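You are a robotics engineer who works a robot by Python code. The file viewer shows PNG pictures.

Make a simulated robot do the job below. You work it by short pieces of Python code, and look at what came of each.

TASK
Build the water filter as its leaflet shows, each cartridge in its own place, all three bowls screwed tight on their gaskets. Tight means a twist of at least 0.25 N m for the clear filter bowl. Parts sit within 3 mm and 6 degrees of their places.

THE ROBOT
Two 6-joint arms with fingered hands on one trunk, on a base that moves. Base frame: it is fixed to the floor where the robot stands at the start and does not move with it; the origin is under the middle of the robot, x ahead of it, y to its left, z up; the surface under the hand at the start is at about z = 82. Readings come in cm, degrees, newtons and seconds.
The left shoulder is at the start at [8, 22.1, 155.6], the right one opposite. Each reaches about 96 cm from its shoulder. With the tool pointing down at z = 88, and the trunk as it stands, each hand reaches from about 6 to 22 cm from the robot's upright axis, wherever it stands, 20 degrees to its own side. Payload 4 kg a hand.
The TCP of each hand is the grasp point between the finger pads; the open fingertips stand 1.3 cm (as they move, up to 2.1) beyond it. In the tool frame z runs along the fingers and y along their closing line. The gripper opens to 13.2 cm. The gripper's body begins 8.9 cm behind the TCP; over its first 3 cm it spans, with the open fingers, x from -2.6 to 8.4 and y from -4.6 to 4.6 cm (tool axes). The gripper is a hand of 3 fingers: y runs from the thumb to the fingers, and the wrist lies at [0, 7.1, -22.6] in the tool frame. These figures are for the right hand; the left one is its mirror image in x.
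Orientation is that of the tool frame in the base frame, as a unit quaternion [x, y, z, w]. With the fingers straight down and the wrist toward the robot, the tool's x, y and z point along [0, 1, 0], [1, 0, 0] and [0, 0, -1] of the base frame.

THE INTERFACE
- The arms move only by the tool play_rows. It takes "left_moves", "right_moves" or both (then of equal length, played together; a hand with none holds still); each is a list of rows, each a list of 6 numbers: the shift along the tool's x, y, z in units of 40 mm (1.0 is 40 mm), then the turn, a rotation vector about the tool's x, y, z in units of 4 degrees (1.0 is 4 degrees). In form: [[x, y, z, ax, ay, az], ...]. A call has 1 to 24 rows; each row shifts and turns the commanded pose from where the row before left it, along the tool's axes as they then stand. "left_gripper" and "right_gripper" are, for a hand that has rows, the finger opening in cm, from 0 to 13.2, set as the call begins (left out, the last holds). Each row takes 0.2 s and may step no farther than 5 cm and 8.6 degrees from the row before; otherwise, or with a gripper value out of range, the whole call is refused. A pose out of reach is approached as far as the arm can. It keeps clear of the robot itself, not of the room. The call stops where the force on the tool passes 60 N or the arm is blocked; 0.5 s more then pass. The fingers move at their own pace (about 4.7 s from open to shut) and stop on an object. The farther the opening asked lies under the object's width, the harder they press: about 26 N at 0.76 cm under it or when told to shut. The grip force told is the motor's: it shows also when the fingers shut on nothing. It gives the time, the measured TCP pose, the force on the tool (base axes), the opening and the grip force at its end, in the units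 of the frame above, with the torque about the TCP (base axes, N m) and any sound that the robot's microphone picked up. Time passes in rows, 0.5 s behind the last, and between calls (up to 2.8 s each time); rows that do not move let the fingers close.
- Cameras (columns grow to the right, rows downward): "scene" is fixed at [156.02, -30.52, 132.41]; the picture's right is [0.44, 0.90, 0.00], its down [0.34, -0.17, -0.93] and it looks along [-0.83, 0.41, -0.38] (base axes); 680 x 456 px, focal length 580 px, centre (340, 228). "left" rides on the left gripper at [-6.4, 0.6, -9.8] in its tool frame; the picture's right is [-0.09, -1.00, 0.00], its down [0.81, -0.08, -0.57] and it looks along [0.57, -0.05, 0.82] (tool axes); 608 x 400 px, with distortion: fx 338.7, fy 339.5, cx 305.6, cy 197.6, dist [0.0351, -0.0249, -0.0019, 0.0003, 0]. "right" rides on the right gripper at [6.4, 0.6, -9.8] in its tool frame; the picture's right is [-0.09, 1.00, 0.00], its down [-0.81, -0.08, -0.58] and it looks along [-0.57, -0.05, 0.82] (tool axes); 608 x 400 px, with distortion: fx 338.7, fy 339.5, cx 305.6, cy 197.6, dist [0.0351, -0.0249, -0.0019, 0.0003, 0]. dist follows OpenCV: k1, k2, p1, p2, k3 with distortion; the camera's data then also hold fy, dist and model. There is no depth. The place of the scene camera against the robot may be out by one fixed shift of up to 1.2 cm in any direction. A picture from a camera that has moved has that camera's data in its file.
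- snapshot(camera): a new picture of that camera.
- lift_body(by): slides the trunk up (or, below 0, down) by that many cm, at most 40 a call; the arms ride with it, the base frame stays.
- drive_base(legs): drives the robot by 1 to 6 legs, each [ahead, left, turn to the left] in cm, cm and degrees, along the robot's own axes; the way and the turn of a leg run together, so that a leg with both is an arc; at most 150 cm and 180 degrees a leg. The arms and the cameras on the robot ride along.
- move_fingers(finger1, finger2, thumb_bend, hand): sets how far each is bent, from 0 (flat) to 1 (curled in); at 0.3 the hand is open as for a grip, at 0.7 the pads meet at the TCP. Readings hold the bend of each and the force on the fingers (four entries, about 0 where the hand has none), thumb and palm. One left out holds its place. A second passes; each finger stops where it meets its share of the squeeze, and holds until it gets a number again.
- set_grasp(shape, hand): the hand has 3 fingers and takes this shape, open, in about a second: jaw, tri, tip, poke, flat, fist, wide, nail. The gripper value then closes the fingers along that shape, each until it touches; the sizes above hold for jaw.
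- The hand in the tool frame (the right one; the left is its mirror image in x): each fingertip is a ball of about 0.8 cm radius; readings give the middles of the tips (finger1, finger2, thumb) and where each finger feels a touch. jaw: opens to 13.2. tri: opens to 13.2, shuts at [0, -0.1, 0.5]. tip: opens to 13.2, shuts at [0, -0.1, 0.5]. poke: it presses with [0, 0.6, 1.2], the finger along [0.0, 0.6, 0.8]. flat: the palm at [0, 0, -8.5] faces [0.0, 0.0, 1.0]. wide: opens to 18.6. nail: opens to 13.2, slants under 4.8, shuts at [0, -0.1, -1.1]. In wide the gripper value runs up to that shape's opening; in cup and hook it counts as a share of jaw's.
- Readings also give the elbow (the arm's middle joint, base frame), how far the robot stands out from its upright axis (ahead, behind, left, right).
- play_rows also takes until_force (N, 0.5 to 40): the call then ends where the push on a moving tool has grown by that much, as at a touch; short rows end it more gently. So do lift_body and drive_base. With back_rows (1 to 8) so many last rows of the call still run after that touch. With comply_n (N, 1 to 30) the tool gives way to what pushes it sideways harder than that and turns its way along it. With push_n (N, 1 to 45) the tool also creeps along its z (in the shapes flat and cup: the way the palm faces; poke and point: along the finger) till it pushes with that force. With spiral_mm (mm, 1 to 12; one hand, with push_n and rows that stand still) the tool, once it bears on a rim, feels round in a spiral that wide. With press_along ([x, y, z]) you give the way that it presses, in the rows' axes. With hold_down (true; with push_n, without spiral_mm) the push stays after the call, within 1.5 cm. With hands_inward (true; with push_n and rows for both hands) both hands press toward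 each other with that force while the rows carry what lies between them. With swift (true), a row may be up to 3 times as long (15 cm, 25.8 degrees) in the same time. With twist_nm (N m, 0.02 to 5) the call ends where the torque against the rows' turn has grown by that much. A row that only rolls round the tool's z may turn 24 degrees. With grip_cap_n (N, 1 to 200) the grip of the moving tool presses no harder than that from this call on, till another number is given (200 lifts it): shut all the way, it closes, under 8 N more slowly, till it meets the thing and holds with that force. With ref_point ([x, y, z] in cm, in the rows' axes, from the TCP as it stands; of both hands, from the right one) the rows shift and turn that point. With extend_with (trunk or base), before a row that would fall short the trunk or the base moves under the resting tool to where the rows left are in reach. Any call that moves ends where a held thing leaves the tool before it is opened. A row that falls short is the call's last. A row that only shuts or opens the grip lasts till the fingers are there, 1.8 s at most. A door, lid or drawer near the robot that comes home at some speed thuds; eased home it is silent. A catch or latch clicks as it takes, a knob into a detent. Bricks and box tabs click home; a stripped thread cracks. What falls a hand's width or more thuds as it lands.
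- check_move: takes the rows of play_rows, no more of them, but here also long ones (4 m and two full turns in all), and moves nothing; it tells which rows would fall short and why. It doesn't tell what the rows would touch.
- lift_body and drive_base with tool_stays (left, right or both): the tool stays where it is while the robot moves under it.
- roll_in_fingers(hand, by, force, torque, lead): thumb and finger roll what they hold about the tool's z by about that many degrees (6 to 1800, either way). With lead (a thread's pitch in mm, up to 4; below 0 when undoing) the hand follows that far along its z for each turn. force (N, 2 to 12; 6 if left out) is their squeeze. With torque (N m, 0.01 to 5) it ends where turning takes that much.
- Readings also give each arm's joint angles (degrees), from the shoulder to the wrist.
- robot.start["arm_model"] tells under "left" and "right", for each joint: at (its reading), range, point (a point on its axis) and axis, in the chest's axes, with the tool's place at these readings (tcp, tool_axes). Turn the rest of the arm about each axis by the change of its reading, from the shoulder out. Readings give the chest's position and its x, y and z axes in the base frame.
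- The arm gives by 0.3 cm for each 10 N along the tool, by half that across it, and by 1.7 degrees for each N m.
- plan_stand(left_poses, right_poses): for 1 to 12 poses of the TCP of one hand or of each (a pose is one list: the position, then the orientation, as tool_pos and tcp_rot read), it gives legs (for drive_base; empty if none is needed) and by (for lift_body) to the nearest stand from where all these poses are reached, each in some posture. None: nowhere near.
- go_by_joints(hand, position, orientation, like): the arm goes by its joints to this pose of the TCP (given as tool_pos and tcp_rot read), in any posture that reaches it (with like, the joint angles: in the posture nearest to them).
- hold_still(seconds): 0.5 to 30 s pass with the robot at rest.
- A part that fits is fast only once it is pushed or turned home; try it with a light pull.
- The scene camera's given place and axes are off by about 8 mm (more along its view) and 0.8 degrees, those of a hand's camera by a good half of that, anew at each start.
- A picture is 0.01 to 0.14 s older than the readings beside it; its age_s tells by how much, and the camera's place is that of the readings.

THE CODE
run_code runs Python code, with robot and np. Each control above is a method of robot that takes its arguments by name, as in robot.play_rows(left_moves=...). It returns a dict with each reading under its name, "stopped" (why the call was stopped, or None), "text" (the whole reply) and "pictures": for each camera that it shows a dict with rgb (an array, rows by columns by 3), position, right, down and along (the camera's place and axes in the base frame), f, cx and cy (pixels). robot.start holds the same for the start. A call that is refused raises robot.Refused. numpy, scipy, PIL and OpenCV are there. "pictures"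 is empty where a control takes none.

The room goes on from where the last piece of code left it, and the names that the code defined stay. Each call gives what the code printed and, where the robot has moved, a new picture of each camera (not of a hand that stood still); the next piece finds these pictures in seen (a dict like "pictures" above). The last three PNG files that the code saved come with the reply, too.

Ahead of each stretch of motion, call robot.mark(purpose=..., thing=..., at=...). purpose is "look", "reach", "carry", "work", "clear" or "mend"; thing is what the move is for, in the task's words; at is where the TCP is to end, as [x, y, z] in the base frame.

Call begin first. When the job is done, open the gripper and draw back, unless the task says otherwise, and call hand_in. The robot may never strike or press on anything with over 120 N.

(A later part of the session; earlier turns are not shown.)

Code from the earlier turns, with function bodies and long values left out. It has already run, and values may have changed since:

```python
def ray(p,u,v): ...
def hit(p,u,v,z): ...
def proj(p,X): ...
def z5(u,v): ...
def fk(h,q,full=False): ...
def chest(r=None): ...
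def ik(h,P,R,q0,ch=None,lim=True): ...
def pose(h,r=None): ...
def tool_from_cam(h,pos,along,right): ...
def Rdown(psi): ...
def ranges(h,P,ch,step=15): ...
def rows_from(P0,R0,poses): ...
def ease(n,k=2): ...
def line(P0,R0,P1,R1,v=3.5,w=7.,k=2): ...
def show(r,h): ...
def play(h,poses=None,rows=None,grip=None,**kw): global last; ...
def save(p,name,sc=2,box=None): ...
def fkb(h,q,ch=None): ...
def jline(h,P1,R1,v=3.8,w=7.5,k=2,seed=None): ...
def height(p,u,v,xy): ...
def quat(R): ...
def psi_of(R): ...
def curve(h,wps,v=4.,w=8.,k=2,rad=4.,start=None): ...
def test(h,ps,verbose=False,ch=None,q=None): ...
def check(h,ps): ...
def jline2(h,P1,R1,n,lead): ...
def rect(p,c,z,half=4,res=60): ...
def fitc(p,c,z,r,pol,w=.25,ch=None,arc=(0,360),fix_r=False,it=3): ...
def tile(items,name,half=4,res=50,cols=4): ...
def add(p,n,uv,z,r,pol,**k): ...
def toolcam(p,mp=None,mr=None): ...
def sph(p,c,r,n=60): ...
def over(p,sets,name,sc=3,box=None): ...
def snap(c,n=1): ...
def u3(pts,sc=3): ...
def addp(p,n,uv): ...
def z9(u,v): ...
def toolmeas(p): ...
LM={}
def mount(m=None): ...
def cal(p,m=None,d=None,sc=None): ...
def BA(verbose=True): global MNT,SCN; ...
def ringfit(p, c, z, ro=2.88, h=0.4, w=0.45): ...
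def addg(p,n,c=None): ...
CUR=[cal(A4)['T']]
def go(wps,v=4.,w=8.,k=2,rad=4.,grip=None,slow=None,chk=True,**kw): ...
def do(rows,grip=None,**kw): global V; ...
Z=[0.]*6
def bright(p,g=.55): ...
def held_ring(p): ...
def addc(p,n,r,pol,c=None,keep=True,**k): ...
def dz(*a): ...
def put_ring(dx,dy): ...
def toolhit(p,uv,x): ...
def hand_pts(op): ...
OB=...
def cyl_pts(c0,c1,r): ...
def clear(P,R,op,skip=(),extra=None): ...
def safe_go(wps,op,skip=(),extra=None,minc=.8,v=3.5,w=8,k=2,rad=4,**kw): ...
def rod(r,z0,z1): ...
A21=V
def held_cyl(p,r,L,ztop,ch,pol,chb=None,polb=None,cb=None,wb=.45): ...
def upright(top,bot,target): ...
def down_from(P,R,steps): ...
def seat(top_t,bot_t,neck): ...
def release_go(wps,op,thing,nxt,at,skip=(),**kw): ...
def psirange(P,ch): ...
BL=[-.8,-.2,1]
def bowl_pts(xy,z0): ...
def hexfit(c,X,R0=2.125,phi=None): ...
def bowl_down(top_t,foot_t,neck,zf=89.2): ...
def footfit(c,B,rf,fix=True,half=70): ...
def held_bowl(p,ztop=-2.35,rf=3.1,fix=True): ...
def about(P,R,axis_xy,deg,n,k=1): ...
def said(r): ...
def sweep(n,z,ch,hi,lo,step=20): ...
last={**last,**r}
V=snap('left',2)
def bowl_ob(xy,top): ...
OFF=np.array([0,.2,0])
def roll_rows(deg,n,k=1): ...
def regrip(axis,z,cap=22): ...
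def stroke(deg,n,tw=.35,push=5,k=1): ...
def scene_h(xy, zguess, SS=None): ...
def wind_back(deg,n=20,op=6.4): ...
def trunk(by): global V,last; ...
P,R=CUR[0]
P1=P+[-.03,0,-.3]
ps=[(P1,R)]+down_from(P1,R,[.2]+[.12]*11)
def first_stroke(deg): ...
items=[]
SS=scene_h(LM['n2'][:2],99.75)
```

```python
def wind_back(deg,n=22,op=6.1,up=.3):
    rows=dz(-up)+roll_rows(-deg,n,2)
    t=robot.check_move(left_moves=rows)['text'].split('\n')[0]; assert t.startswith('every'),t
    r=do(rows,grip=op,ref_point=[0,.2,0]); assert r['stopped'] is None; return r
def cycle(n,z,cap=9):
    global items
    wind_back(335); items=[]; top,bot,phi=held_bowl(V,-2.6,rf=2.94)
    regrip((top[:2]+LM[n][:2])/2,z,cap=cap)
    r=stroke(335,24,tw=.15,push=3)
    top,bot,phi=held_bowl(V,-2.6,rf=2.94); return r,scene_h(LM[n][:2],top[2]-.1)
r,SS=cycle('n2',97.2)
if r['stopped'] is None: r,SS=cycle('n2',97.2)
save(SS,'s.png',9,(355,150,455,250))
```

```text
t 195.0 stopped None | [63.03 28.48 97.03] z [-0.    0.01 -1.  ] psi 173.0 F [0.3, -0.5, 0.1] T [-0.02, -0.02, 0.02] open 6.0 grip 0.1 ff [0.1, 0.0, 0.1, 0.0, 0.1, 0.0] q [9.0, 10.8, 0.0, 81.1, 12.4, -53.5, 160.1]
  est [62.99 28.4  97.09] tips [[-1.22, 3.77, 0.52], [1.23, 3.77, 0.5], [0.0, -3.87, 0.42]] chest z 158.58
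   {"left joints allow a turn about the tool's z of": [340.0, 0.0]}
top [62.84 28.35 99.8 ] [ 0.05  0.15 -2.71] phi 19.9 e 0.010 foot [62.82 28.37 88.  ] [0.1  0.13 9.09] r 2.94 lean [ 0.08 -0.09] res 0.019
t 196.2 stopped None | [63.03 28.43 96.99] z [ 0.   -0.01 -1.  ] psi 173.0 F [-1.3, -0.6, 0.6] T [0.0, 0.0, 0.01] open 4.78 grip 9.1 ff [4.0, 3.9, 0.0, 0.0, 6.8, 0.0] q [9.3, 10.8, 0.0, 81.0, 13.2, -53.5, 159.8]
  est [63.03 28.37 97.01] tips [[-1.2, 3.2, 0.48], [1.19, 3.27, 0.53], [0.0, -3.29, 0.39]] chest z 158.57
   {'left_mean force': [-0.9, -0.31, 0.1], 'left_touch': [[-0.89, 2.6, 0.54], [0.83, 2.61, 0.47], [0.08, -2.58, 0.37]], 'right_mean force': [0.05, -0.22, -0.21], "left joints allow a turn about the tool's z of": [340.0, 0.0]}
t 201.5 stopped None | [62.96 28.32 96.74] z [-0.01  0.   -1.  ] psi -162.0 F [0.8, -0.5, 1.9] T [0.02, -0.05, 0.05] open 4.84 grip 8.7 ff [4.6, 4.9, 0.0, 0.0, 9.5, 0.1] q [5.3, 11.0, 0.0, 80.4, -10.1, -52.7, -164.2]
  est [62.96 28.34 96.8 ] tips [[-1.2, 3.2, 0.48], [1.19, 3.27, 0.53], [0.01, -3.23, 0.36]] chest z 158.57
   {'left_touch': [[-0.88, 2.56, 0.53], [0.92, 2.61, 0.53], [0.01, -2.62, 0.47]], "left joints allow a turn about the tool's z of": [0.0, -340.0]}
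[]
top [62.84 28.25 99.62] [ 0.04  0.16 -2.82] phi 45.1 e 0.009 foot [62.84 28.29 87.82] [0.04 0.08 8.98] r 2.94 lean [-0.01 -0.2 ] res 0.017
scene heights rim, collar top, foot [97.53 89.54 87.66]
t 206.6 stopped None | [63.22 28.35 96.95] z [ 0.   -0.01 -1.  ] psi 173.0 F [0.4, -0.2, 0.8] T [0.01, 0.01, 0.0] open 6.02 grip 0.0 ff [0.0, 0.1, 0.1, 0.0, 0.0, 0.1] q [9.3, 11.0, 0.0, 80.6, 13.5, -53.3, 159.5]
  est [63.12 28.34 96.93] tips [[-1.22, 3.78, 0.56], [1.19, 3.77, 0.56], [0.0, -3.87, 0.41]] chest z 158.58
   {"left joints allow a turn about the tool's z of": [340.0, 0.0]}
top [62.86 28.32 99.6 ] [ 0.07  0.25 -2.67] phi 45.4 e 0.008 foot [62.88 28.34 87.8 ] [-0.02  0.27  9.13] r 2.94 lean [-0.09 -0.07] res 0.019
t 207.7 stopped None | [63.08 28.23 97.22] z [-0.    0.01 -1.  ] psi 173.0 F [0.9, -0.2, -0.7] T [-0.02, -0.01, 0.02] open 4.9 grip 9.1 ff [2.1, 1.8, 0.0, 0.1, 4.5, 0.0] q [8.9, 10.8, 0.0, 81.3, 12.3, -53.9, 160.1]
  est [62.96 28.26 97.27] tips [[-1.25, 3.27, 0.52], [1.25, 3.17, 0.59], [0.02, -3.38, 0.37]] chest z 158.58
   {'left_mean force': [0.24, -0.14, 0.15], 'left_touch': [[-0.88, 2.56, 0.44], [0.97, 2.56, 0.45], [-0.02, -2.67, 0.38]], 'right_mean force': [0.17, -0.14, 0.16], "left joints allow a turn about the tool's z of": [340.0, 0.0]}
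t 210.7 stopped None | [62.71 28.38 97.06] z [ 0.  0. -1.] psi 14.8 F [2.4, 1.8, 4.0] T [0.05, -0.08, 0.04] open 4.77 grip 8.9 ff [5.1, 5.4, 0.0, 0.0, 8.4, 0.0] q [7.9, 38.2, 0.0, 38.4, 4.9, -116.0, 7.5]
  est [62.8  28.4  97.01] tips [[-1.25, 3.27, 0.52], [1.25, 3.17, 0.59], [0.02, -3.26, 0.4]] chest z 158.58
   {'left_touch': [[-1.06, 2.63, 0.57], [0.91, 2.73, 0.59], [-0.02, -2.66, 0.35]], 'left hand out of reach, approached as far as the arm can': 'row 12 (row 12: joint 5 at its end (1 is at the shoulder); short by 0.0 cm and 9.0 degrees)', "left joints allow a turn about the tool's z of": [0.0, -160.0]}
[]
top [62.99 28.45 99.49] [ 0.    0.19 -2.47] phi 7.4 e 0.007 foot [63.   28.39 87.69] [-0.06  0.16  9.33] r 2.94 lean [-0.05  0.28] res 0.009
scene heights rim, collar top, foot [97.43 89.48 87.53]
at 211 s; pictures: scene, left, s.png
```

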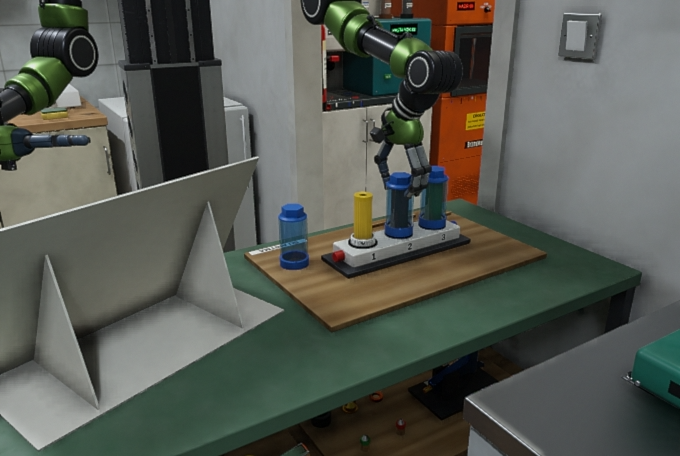

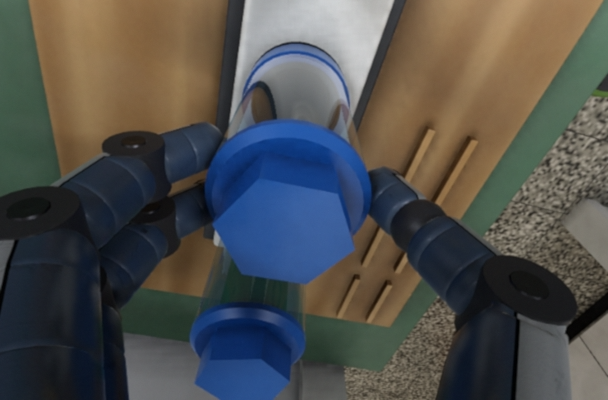

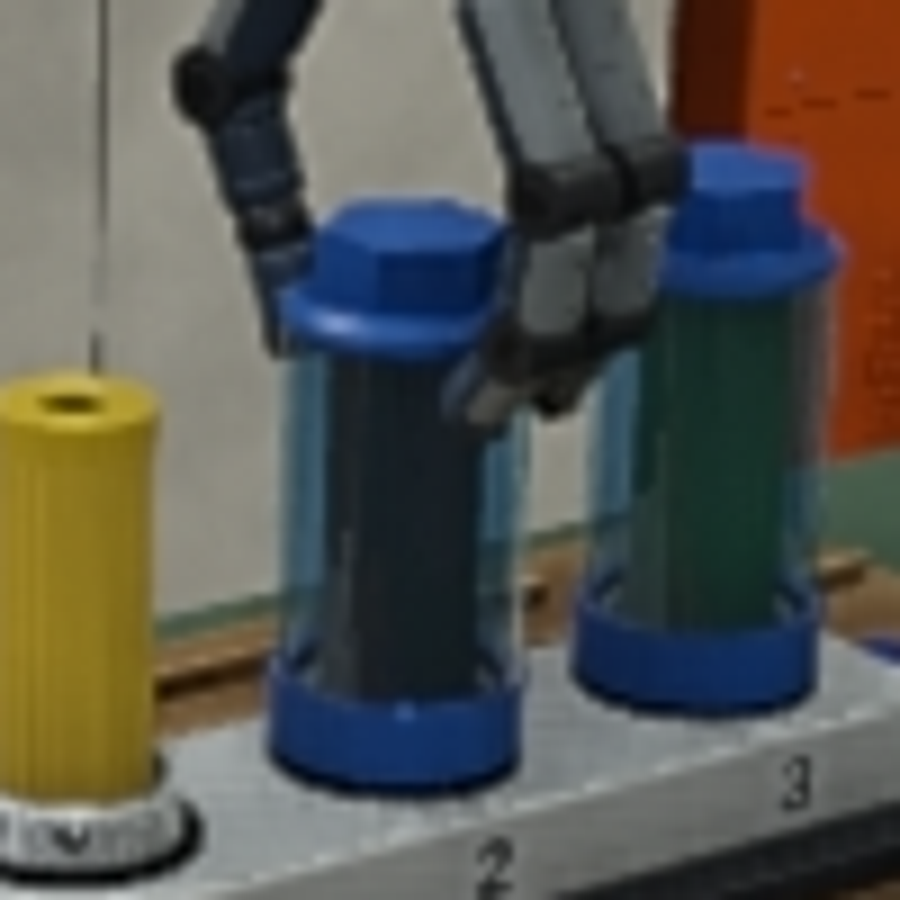

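```python
print(robot.check_move(left_moves=[Z])['text']); P,R=CUR[0]; print([P+R@np.array(t) for t in last['left_fingertips']])
t=robot.check_move(left_moves=[Z]+roll_rows(-156,11,2))['text']; print(t)
if t.startswith('every'):
    wind_back(156,11,up=0)
    items=[]; top,bot,phi=held_bowl(V,-2.6,rf=2.94)
```

```text
every row is in reach
left fingertips at the last pose, as now bent (base frame): [[66.0, 27.9, 96.5], [65.4, 30.3, 96.6], [59.5, 27.4, 96.7]]
[array([66.29, 28.02, 96.5 ]), array([65.55, 30.41, 96.43]), array([59.65, 27.58, 96.61])]
every row is in reach
left fingertips at the last pose, as now bent (base frame): [[59.6, 30.0, 96.6], [59.2, 27.6, 96.6], [65.7, 27.8, 96.6]]
t 215.0 stopped None | [62.97 28.37 96.98] z [-0.  0. -1.] psi 170.9 F [-0.2, 0.4, -0.4] T [-0.01, 0.03, -0.02] open 6.03 grip 0.1 ff [0.0, 0.0, 0.0, 0.1, 0.0, 0.0] q [9.3, 10.9, 0.0, 80.9, 14.3, -54.1, 157.1]
  est [62.84 28.38 97.03] tips [[-1.23, 3.85, 0.52], [1.23, 3.76, 0.53], [0.01, -3.88, 0.39]] chest z 158.58
   {"left joints allow a turn about the tool's z of": [330.0, -10.0]}
top [62.75 28.35 99.52] [ 0.03  0.09 -2.5 ] phi 7.0 e 0.009 foot [62.75 28.37 87.72] [0.06 0.07 9.3 ] r 2.94 lean [-0.   -0.11] res 0.013
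at 215 s; pictures: scene, left
```

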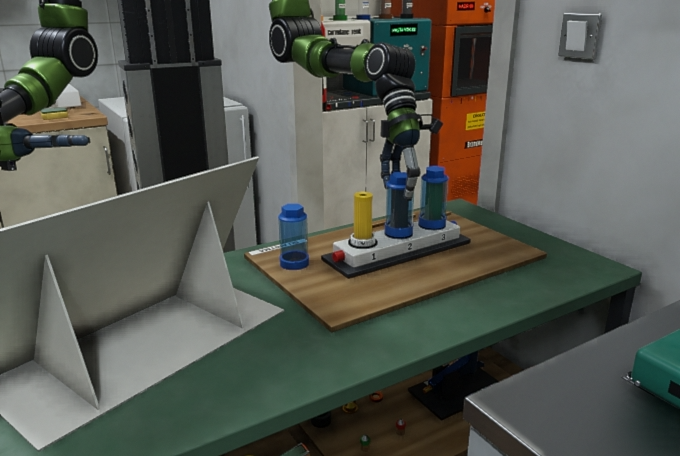

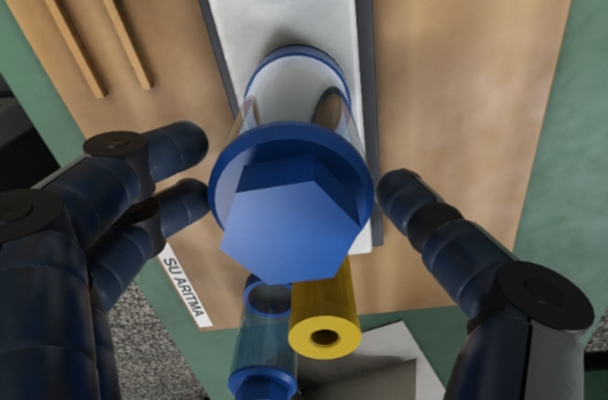

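```python
regrip([62.85,28.36],96.85,cap=13)
def turn(steps,tw=.3,push=3):
    rows=[[0,0,0,0,0,x/4] for x in steps]
    t=robot.check_move(left_moves=rows)['text'].split('\n')[0]; assert t.startswith('every'),t
    kw=dict(push_n=push) if push else {}
    r=do(rows,twist_nm=tw,ref_point=[0,.2,0],**kw); said(r); return r
r=turn([8]+[15.5]*14+[10,7]+[5]*7)
items=[]; top,bot,phi=held_bowl(V,-2.6,rf=2.94); SS=scene_h(LM['n2'][:2],99.3)
```

```text
t 216.2 stopped None | [63.09 28.19 96.82] z [-0.  0. -1.] psi 170.9 F [-1.4, 0.2, 0.6] T [0.04, 0.01, 0.04] open 4.85 grip 12.6 ff [6.1, 6.1, 0.1, 0.1, 10.7, 0.0] q [9.1, 11.2, 0.0, 80.2, 14.1, -53.8, 157.3]
  est [63.02 28.21 96.8 ] tips [[-1.2, 3.26, 0.5], [1.17, 3.1, 0.46], [-0.06, -3.2, 0.29]] chest z 158.58
   {'left_mean force': [-1.45, 0.25, 0.39], 'left_touch': [[-1.0, 2.74, 0.54], [0.93, 2.69, 0.45], [0.07, -2.52, 0.33]], 'right_mean force': [-0.18, -0.15, 0.36], "left joints allow a turn about the tool's z of": [330.0, -10.0]}
t 221.5 stopped None | [63.09 28.42 96.7 ] z [-0.01 -0.   -1.  ] psi -105.6 F [-0.7, 2.1, 2.8] T [-0.03, -0.01, 0.27] open 4.81 grip 13.3 ff [6.0, 7.0, 0.1, 0.0, 14.5, 0.0] q [-0.4, 18.8, 0.0, 69.4, -39.0, -79.1, -100.7]
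  est [63.02 28.31 96.66] tips [[-1.17, 3.22, 0.5], [1.16, 3.15, 0.46], [-0.06, -3.2, 0.29]] chest z 158.58
   {'left_touch': [[-0.99, 2.64, 0.47], [0.96, 2.56, 0.61], [0.05, -2.5, 0.28]], "left joints allow a turn about the tool's z of": [60.0, -280.0]}
[]
top [62.97 28.18 99.32] [-0.03  0.15 -2.66] phi 31.9 e 0.009 foot [62.94 28.19 87.52] [0.   0.1  9.14] r 2.94 lean [ 0.16 -0.04] res 0.010
scene heights rim, collar top, foot [97.27 89.25 87.41]
at 221 s; pictures: scene, left
```

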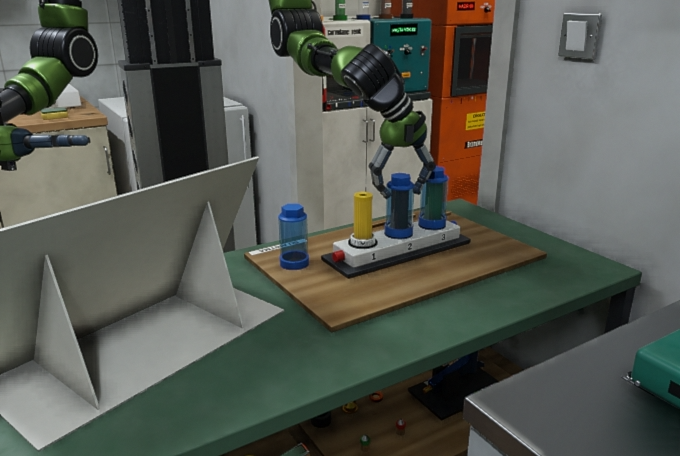

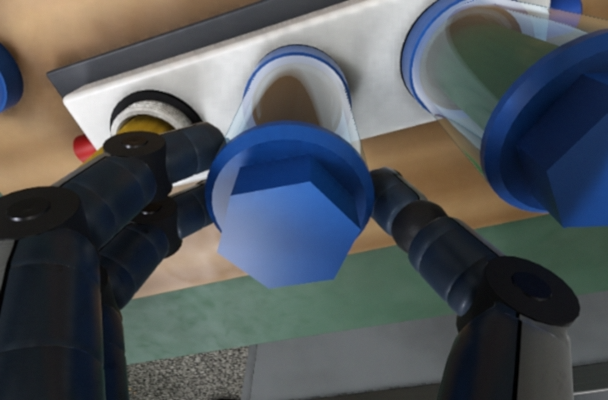

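```python
r=turn([1.5]*4,tw=.35,push=0)
items=[]; top,bot,phi=held_bowl(V,-2.6,rf=2.94)
```

```text
t 222.6 stopped None | [63.11 28.42 96.68] z [-0.01 -0.   -1.  ] psi -111.2 F [0.0, 0.1, 3.1] T [-0.01, 0.02, 0.48] open 4.81 grip 12.6 ff [6.1, 8.5, 0.0, 0.0, 14.3, 0.0] q [-0.2, 17.7, 0.0, 70.9, -38.1, -75.7, -105.7]
  est [63.08 28.4  96.65] tips [[-1.17, 3.22, 0.5], [1.16, 3.15, 0.46], [-0.06, -3.2, 0.29]] chest z 158.58
   {'left_touch': [[-0.93, 2.73, 0.48], [0.86, 2.69, 0.49], [0.08, -2.55, 0.26]], "left joints allow a turn about the tool's z of": [50.0, -290.0]}
[]
top [63.01 28.28 99.34] [-0.04  0.15 -2.69] phi 27.2 e 0.009 foot [62.98 28.28 87.54] [-0.01  0.12  9.11] r 2.94 lean [ 0.15 -0.01] res 0.012
at 223 s; pictures: scene, left
```

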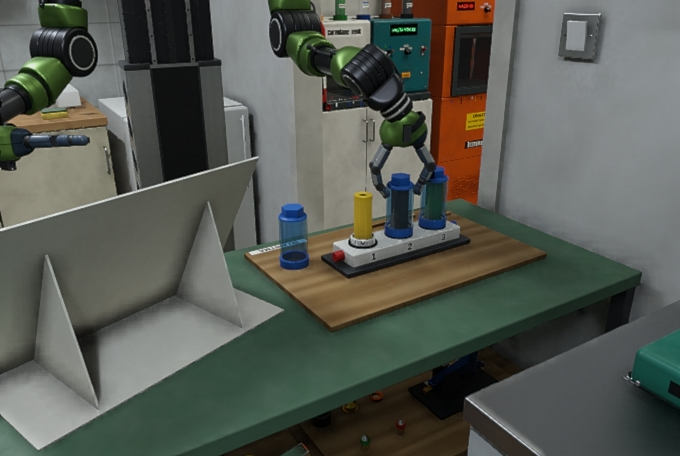

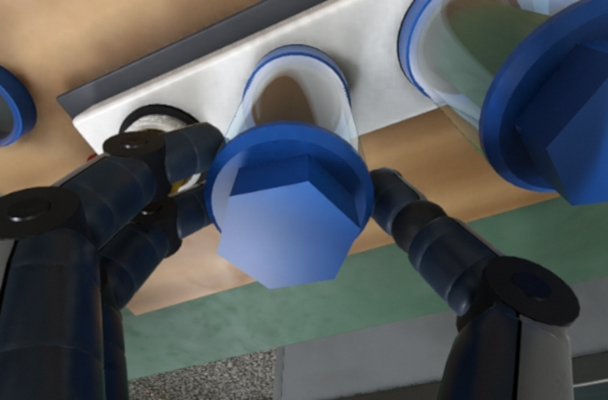

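```python
OB.pop('blk'); OB['B']=bowl_ob(LM['n2'][:2],99.35)
for z_,pp in((108.4,(-130,-120,-110,-100)),(103,(-100,-90,-80,-70)),(98.5,(-70,-60,-50,-40))):
    print(z_,[(p,round(ik('left',np.r_[LM['n1'][:2],z_],Rdown(p),last['left_joint angles'])[0][5])) for p in pp])
P=CUR[0][0]; T=np.array([58.55,7.25,0])-Rdown(-115)@OFF
wps=[(P[0]-.1,P[1],102.8,-112),(T[0],T[1],102,-115),(T[0],T[1],97.5,-115)]
ps=curve('left',wps,3.5,8,2,2.5,start=CUR[0]); print(min((clear(p,r_,6.3,skip=('B',)) for p,r_ in ps),key=lambda c:min(c.values()))); w=test('left',ps+[(np.r_[T[:2],92.2],Rdown(-115))])
rows=rows_from(*CUR[0],ps); t=robot.check_move(left_moves=rows)['text']; assert t.startswith('every row') and w<.05,t
robot.mark(purpose='clear',thing='clear filter bowl',at=[float(P[0]),float(P[1]),102.5])
play('left',rows=[Z]+rows[:2],grip=6.2)
robot.mark(purpose='reach',thing='clear filter bowl',at=[float(T[0]),float(T[1]),92.2])
r=do(rows[2:],grip=7.4)
items=[]; top,bot,phi=held_bowl(V,2.5,rf=2.94); SS=scene_h(LM['n2'][:2],99.25); save(SS,'s.png',7,(270,150,470,290))
```

```text
108.4 [(-130, -86), (-120, -91), (-110, -96), (-100, -102)]
103 [(-100, -95), (-90, -101), (-80, -106), (-70, -111)]
98.5 [(-70, -104), (-60, -108), (-50, -111), (-40, -113)]
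{'C': 1.7, 'yel': 2.0, 'n2': 7.6, 'n1': 7.8}
12 rows, worst 0.0 end q [-25.34  19.81   0.    59.85 -40.36 -82.32 -83.07]
t 224.6 stopped None | [62.87 28.46 99.96] z [ 0.   -0.01 -1.  ] psi -112.6 F [-0.5, 0.2, 0.3] T [0.01, 0.0, 0.01] open 6.14 grip 0.1 ff [0.0, 0.0, 0.0, 0.1, 0.0, 0.0] q [-0.1, 16.4, 0.0, 78.2, -36.9, -79.3, -110.3]
t 227.4 stopped None | [58.25  7.49 97.36] z [ 0.  0. -1.] psi -115.7 F [-0.2, -0.4, 0.3] T [-0.01, 0.03, 0.03] open 7.35 grip 0.0 ff [0.0, 0.0, 0.0, 0.0, 0.0, 0.0] q [-25.6, 16.3, 0.0, 74.0, -40.2, -90.1, -90.2]
  est [58.25  7.43 97.38] tips [[-1.17, 4.4, 0.45], [1.22, 4.51, 0.46], [0.05, -4.62, 0.43]] chest z 158.58
   {"left joints allow a turn about the tool's z of": [70.0, -50.0]}
top [58.65  7.13 93.65] [0.49 0.11 3.73] phi 2.9 e 0.021 foot [58.96  6.9  81.85] [ 0.88  0.22 15.53] r 2.94 lean [-1.51  1.12] res 0.013
scene heights rim, collar top, foot [97.28 89.19 87.42]
at 227 s; pictures: scene, left, s.png
```

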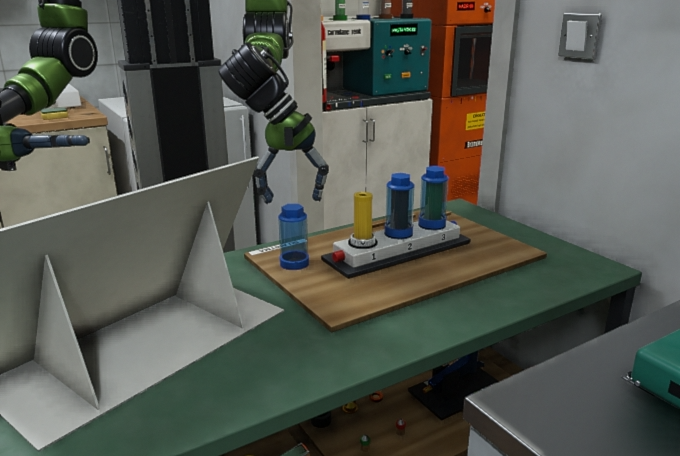

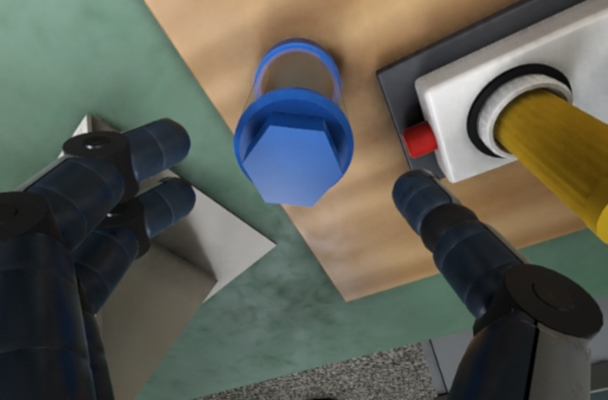

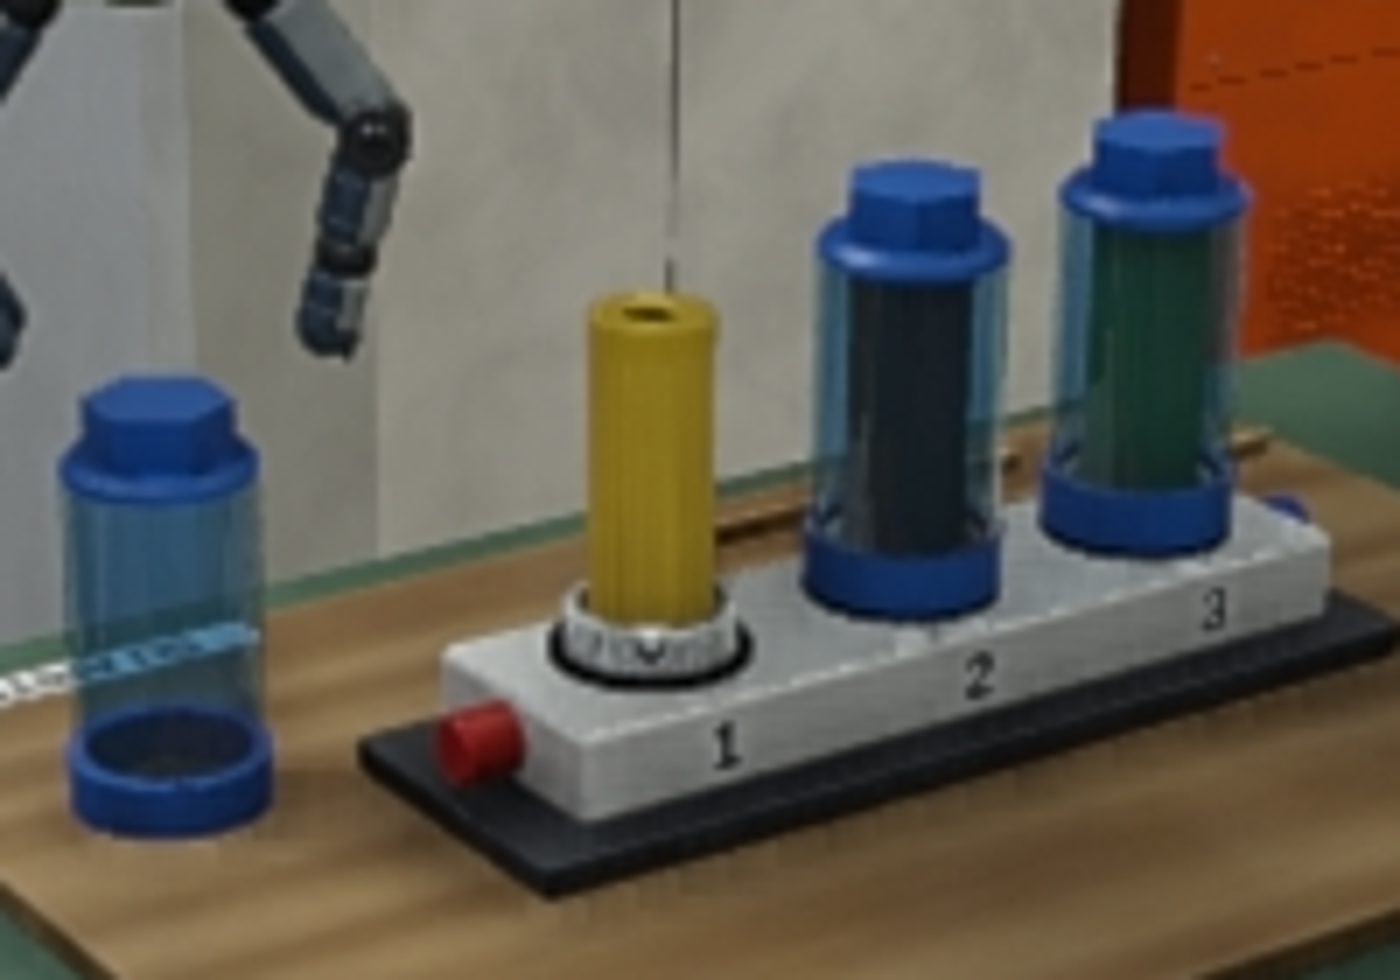

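```python
c=cal(V); H=np.array([hit(c,*uv,95.0) for uv in [(268,126),(323,130),(342,174),(313,207),(265,203),(245,159)]]); m=H.mean(0)
print(m,np.linalg.norm(H-m,axis=1),np.degrees(np.arctan2(*(H-m)[:,1::-1].T))%60)
print(hexfit(c,m,phi=2.))
items=[]; addc(V,'rim',2.78,-1,c=np.r_[m[:2],93.0],keep=False,ch=BL,arc=(65,245),w=.4)
save(bright(V,.7)['rgb'][20:220,210:380],'l.png',5)
print(cal(A21)['T'][0], hexfit(cal(A21),np.r_[58.5,7.3,95.0],phi=2.))
```

```text
[58.67  7.14 95.  ] [2.09 2.1  2.09 2.18 2.19 2.  ] [ 5.73  4.59  2.39  3.26  3.87 56.85]
(array([58.71,  7.1 , 94.95]), np.float64(2.4923301911889904), np.float64(0.011625798323359183))
rim [58.7   7.11 93.  ] r 2.763 res 0.009
[64.04 19.9  98.27] (array([58.57,  7.44, 95.02]), np.float64(4.0834987801235085), np.float64(0.017787147267049965))
at 227 s; pictures: l.png
```

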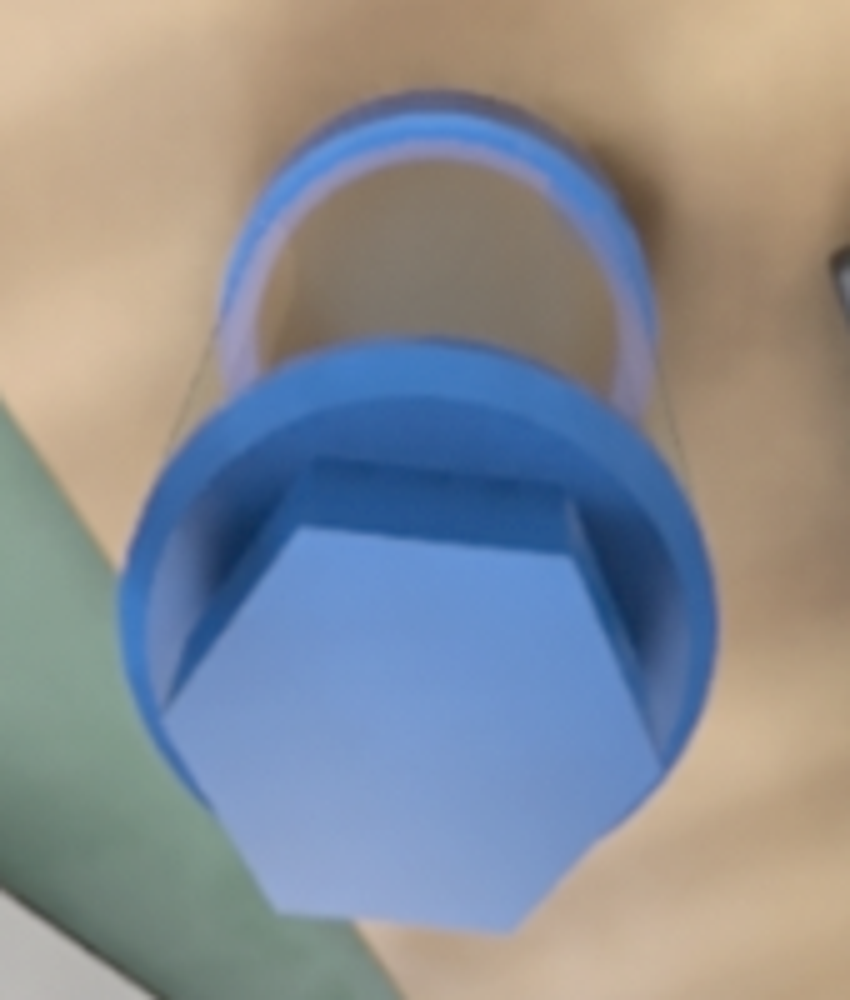

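```python
T=np.array([58.7,7.11,0])-Rdown(-112)@OFF
r=go([(T[0],T[1],92.15,-112)],v=1.5,k=1)
items=[]; top,bot,phi=held_bowl(V,-2.8,rf=2.94); t=CUR[0][1].T@(top-CUR[0][0])
assert abs(t[0])<.35 and abs(t[1]-.2)<.35 and abs(t[2]+2.8)<.4
R=Rdown(psi_of(CUR[0][1])); P=np.r_[top[:2],top[2]-2.8]-R@OFF
r=do(rows_from(*CUR[0],[(P,R)])+[Z]*4,grip=4.0,grip_cap_n=14)
if 4.5<r['left_opening']<5.2:
    n=LM['n1']; T=n+[.1,-.1,0]-Rdown(-92)@[0,.18,0]; P=CUR[0][0]
    robot.mark(purpose='carry',thing='clear filter bowl',at=[float(T[0]),float(T[1]),97.2])
    r=safe_go([(P[0]+.5,P[1]+1,108.3,-100),(T[0],T[1],108.4,-92),(T[0],T[1],107,-92)],4.9,skip=('A',),extra=rod(2.9,0,9.05),minc=.5,v=3,rad=5)
    top,bot,phi=held_bowl(V,-2.8,rf=2.94); addc(V,'gk1',2.89,1,c=np.r_[LM['n1'][:2],87.0],arc=(135,225),keep=False,fix_r=True)
    addc(V,'n1',1.95,1,arc=(140,220),keep=False,fix_r=True,w=.3)
    tile(items,'t.png'); save(snap('scene',3),'s.png',7,(310,100,430,260))
```

```text
t 228.8 stopped None | [58.91  7.43 92.31] z [ 0.01 -0.01 -1.  ] psi -112.0 F [0.9, 0.5, -0.2] T [0.01, -0.03, 0.02] open 7.35 grip 0.0 ff [0.0, 0.0, 0.0, 0.0, 0.0, 0.0] q [-25.2, 19.8, 0.0, 60.4, -40.0, -84.1, -80.9]
  est [58.86  7.43 92.25] tips [[-1.17, 4.4, 0.45], [1.22, 4.51, 0.46], [0.05, -4.62, 0.43]] chest z 158.58
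   {"left joints allow a turn about the tool's z of": [80.0, -270.0]}
top [58.65  7.2  94.97] [-0.1   0.31 -2.72] phi 3.2 e 0.009 foot [58.7   7.17 83.17] [-0.11  0.27  9.08] r 2.94 lean [-0.28  0.13] res 0.016
t 229.9 stopped None | [58.73  7.31 92.13] z [-0.  0. -1.] psi -112.0 F [-0.1, 0.8, 0.1] T [0.0, -0.01, 0.0] open 4.86 grip 13.5 ff [6.5, 6.1, 0.0, 0.1, 12.3, 0.1] q [-25.4, 20.1, 0.0, 59.7, -40.0, -84.4, -80.9]
  est [58.68  7.28 92.21] tips [[-1.14, 3.36, 0.46], [1.2, 3.18, 0.54], [-0.04, -3.2, 0.23]] chest z 158.58
   {'left_mean force': [-0.24, -0.41, 0.06], 'left_touch': [[-1.11, 2.82, 0.49], [1.01, 2.7, 0.47], [-0.06, -2.62, 0.26]], 'right_mean force': [0.2, -0.2, -0.16], "left joints allow a turn about the tool's z of": [80.0, -270.0]}
least room {'yel': 0.9, 'B': 3.3, 'n1': 8.9, 'n2': 9.8}
t 232.8 stopped None | [ 63.98  19.74 106.89] z [-0.  0. -1.] psi -91.9 F [0.1, 0.4, -1.4] T [-0.03, 0.03, 0.01] open 4.86 grip 14.0 ff [6.9, 6.5, 0.1, 0.0, 13.4, 0.1] q [-10.2, 24.1, 0.0, 78.5, -41.2, -104.8, -92.1]
  est [ 63.95  19.69 106.86] tips [[-1.14, 3.36, 0.46], [1.2, 3.18, 0.54], [-0.04, -3.2, 0.23]] chest z 158.62
   {'left_touch': [[-0.99, 2.66, 0.5], [0.95, 2.74, 0.46], [-0.16, -2.64, 0.29]], "left joints allow a turn about the tool's z of": [80.0, -20.0]}
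top [ 63.89  19.45 109.72] [-0.06  0.23 -2.86] phi 23.0 e 0.011 foot [63.98 19.65 97.92] [0.07 0.05 8.94] r 2.94 lean [-0.42 -0.95] res 0.016
gk1 [63.94 19.49 87.  ] r 2.890 res 0.006
n1 [63.84 19.51 88.63] r 1.950 res 0.007
at 233 s; pictures: scene, left, t.png, s.png
```

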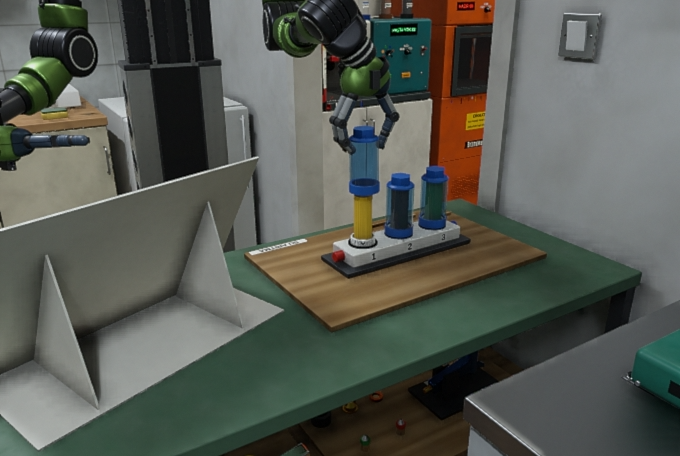

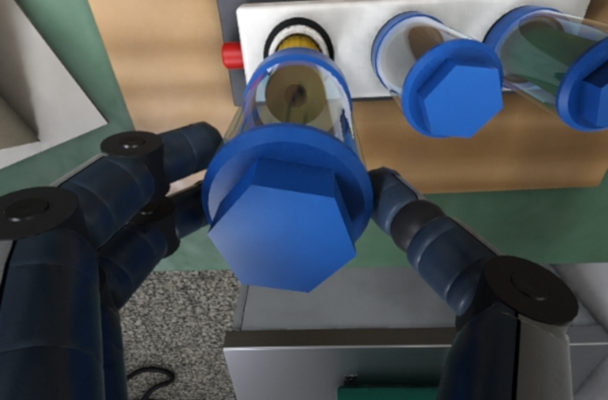

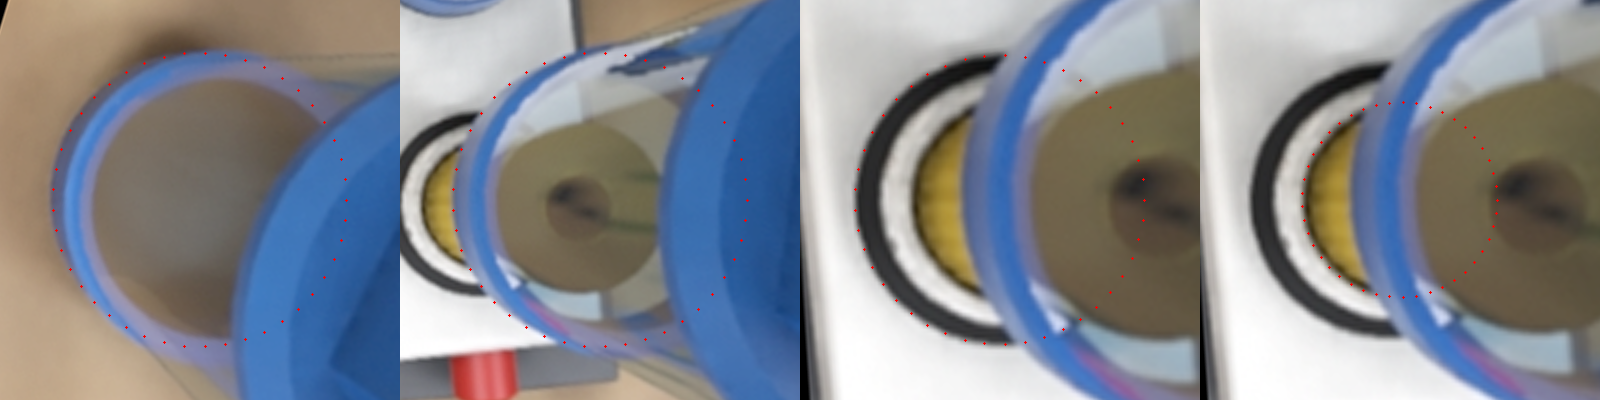

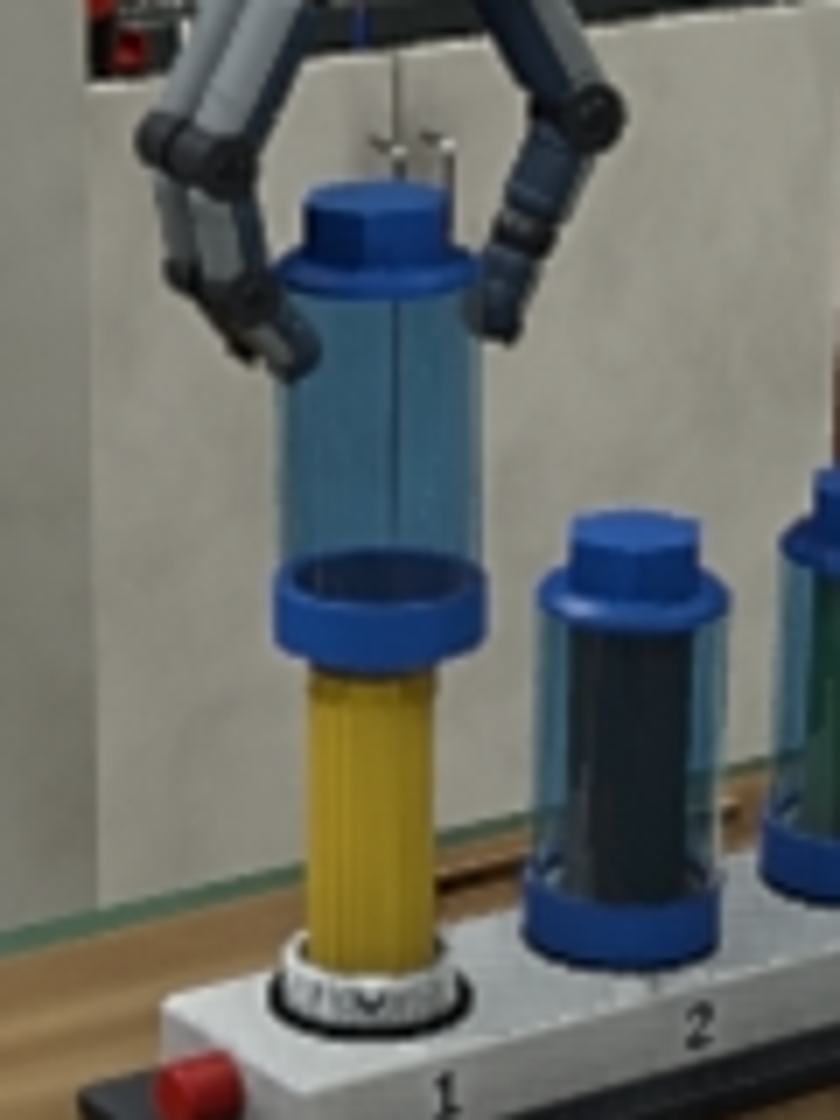

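```python
P,R=CUR[0]; nk=np.array([63.87,19.5])
P1,R1=upright(P+R@[-.02,.23,-2.85],P+R@[.03,.07,8.95],[*nk,97.4])
ps=line(*CUR[0],P1,R1,v=.4,w=1,k=0)+down_from(P1,R1,[.5,.6])
ps+=[(p-[0,0,7.0*t],r_) for (p,r_),t in zip(about(*ps[-1],nk,45,8),ease(8,1))]
w=test('left',ps); rows=rows_from(*CUR[0],ps); t=robot.check_move(left_moves=rows)['text']; assert t.startswith('every row') and w<.05,t
r=do(rows)
items=[]; top,bot,phi=held_bowl(V,-2.8,rf=2.94); f=addc(V,'gk1',2.89,1,c=np.r_[nk,87.0],arc=(180,270),keep=False,fix_r=True)
tile(items,'t.png',res=70); save(snap('scene',3),'s.png',9,(320,160,420,260))
```

```text
12 rows, worst 0.0 end q [  -7.23   34.45    0.     46.77  -25.5  -111.36  -42.79]
t 235.7 stopped None | [63.71 19.66 98.37] z [ 0.01 -0.01 -1.  ] psi -46.9 F [-0.2, 0.2, -1.3] T [-0.01, -0.04, 0.01] open 4.74 grip 14.2 ff [6.4, 6.1, 0.0, 0.0, 12.4, 0.1] q [-7.3, 33.0, 0.0, 49.9, -25.7, -112.3, -43.3]
  est [63.72 19.63 98.31] tips [[-1.25, 3.19, 0.44], [1.2, 3.18, 0.54], [-0.01, -3.23, 0.33]] chest z 158.62
   {'left_touch': [[-0.98, 2.71, 0.44], [1.0, 2.59, 0.48], [-0.08, -2.55, 0.33]], "left joints allow a turn about the tool's z of": [130.0, -10.0]}
top [ 63.7   19.51 101.18] [-0.1   0.13 -2.86] phi 9.0 e 0.019 foot [63.96 19.41 89.38] [0.02 0.14 8.94] r 2.94 lean [-1.25  0.48] res 0.013
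gk1 [63.87 19.59 87.  ] r 2.890 res 0.001
at 236 s; pictures: scene, left, t.png, s.png
```

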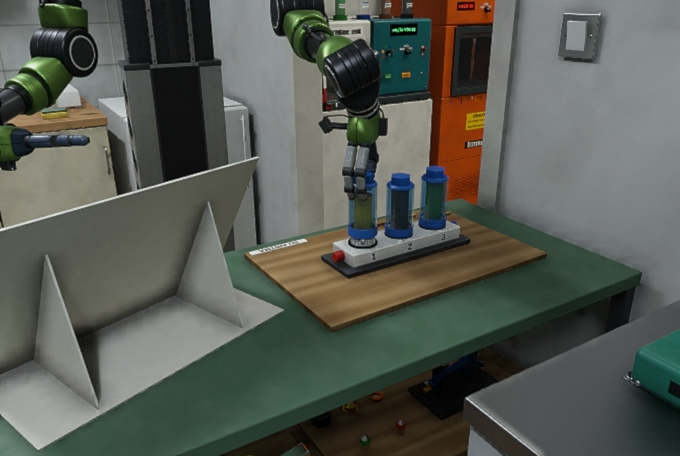

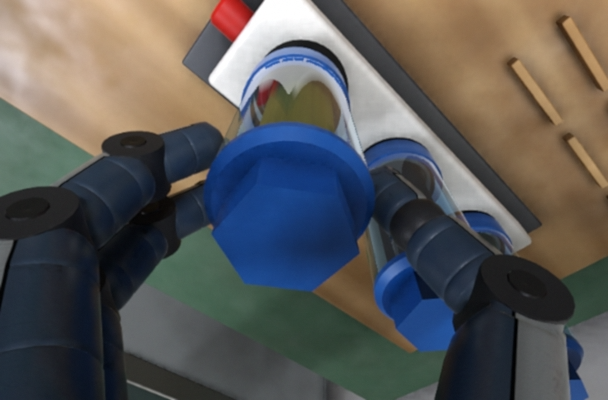

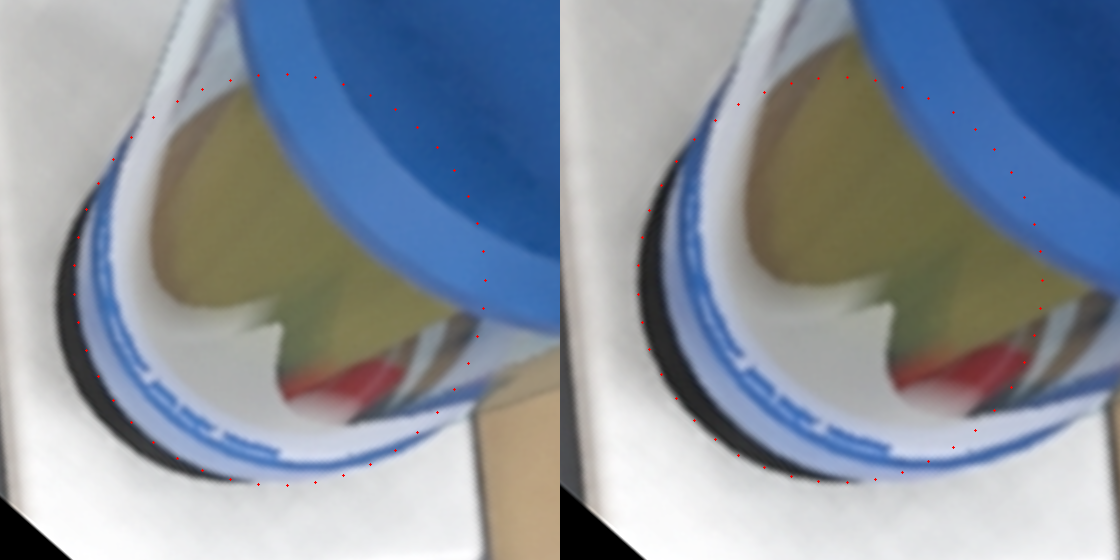

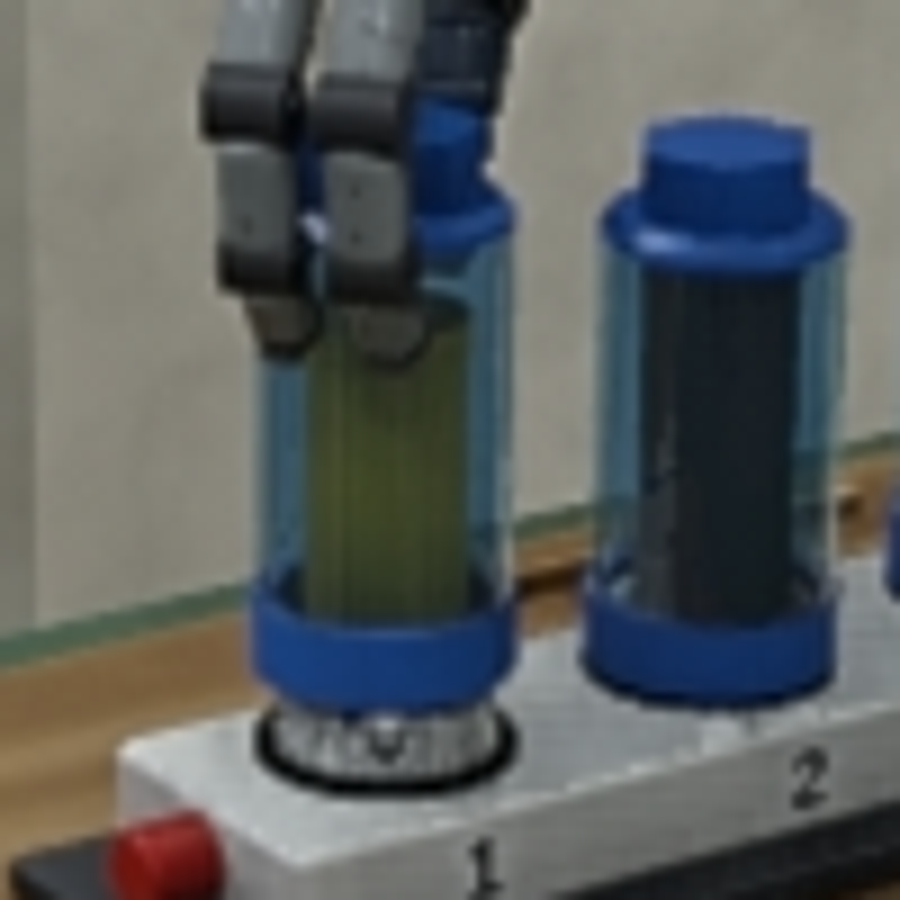

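```python
P,R=CUR[0]; nk=np.array([63.85,19.57])
P1,R1=upright(P+R@[-.02,.21,-2.85],P+R@[.02,.13,8.95],[*nk,89.05])
ps=[(P1,R1)]+down_from(P1,R1,[.15]+[.12]*11)
r=do(rows_from(*CUR[0],ps),until_force=4)
items=[]; top,bot,phi=held_bowl(V,-2.8,rf=2.94); SS=scene_h(LM['n1'][:2],99.9); save(SS,'s.png',9,(320,160,420,260))
print(robot.check_move(left_moves=roll_rows(125,12))['text'])
```

```text
t 238.0 stopped stopped in row 9 (left hand): the force on the tool changed by as much as was asked; the commanded pose now lies on the row's line, as far along as the tool got | [63.75 19.71 97.22] z [-0.   -0.01 -1.  ] psi -47.1 F [1.2, -1.5, -3.2] T [0.03, 0.03, 0.02] open 4.72 grip 13.8 ff [7.4, 6.8, 0.0, 0.1, 12.4, 0.0] q [-7.3, 34.8, 0.0, 44.8, -25.6, -110.1, -42.2]
  est [63.83 19.71 97.2 ] tips [[-1.16, 3.33, 0.54], [1.2, 3.18, 0.54], [-0.01, -3.23, 0.33]] chest z 158.51
   {'left_touch': [[-0.97, 2.73, 0.5], [1.03, 2.6, 0.47], [-0.09, -2.52, 0.43]], "left joints allow a turn about the tool's z of": [130.0, -220.0], 'stopped in row 9 (left hand)': "the force on the tool changed by as much as was asked; the commanded pose now lies on the row's line, as far along as the tool got"}
top [63.95 19.58 99.97] [-0.01  0.19 -2.77] phi 8.4 e 0.012 foot [63.89 19.52 88.17] [-0.04  0.15  9.03] r 2.94 lean [0.26 0.29] res 0.008
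scene heights rim, collar top, foot [98.03 89.9  88.05]
every row is in reach
left fingertips at the last pose, as now bent (base frame): [[60.3, 20.5, 96.8], [60.7, 18.1, 96.8], [66.9, 20.2, 96.9]]
at 238 s; pictures: scene, left, s.png
```

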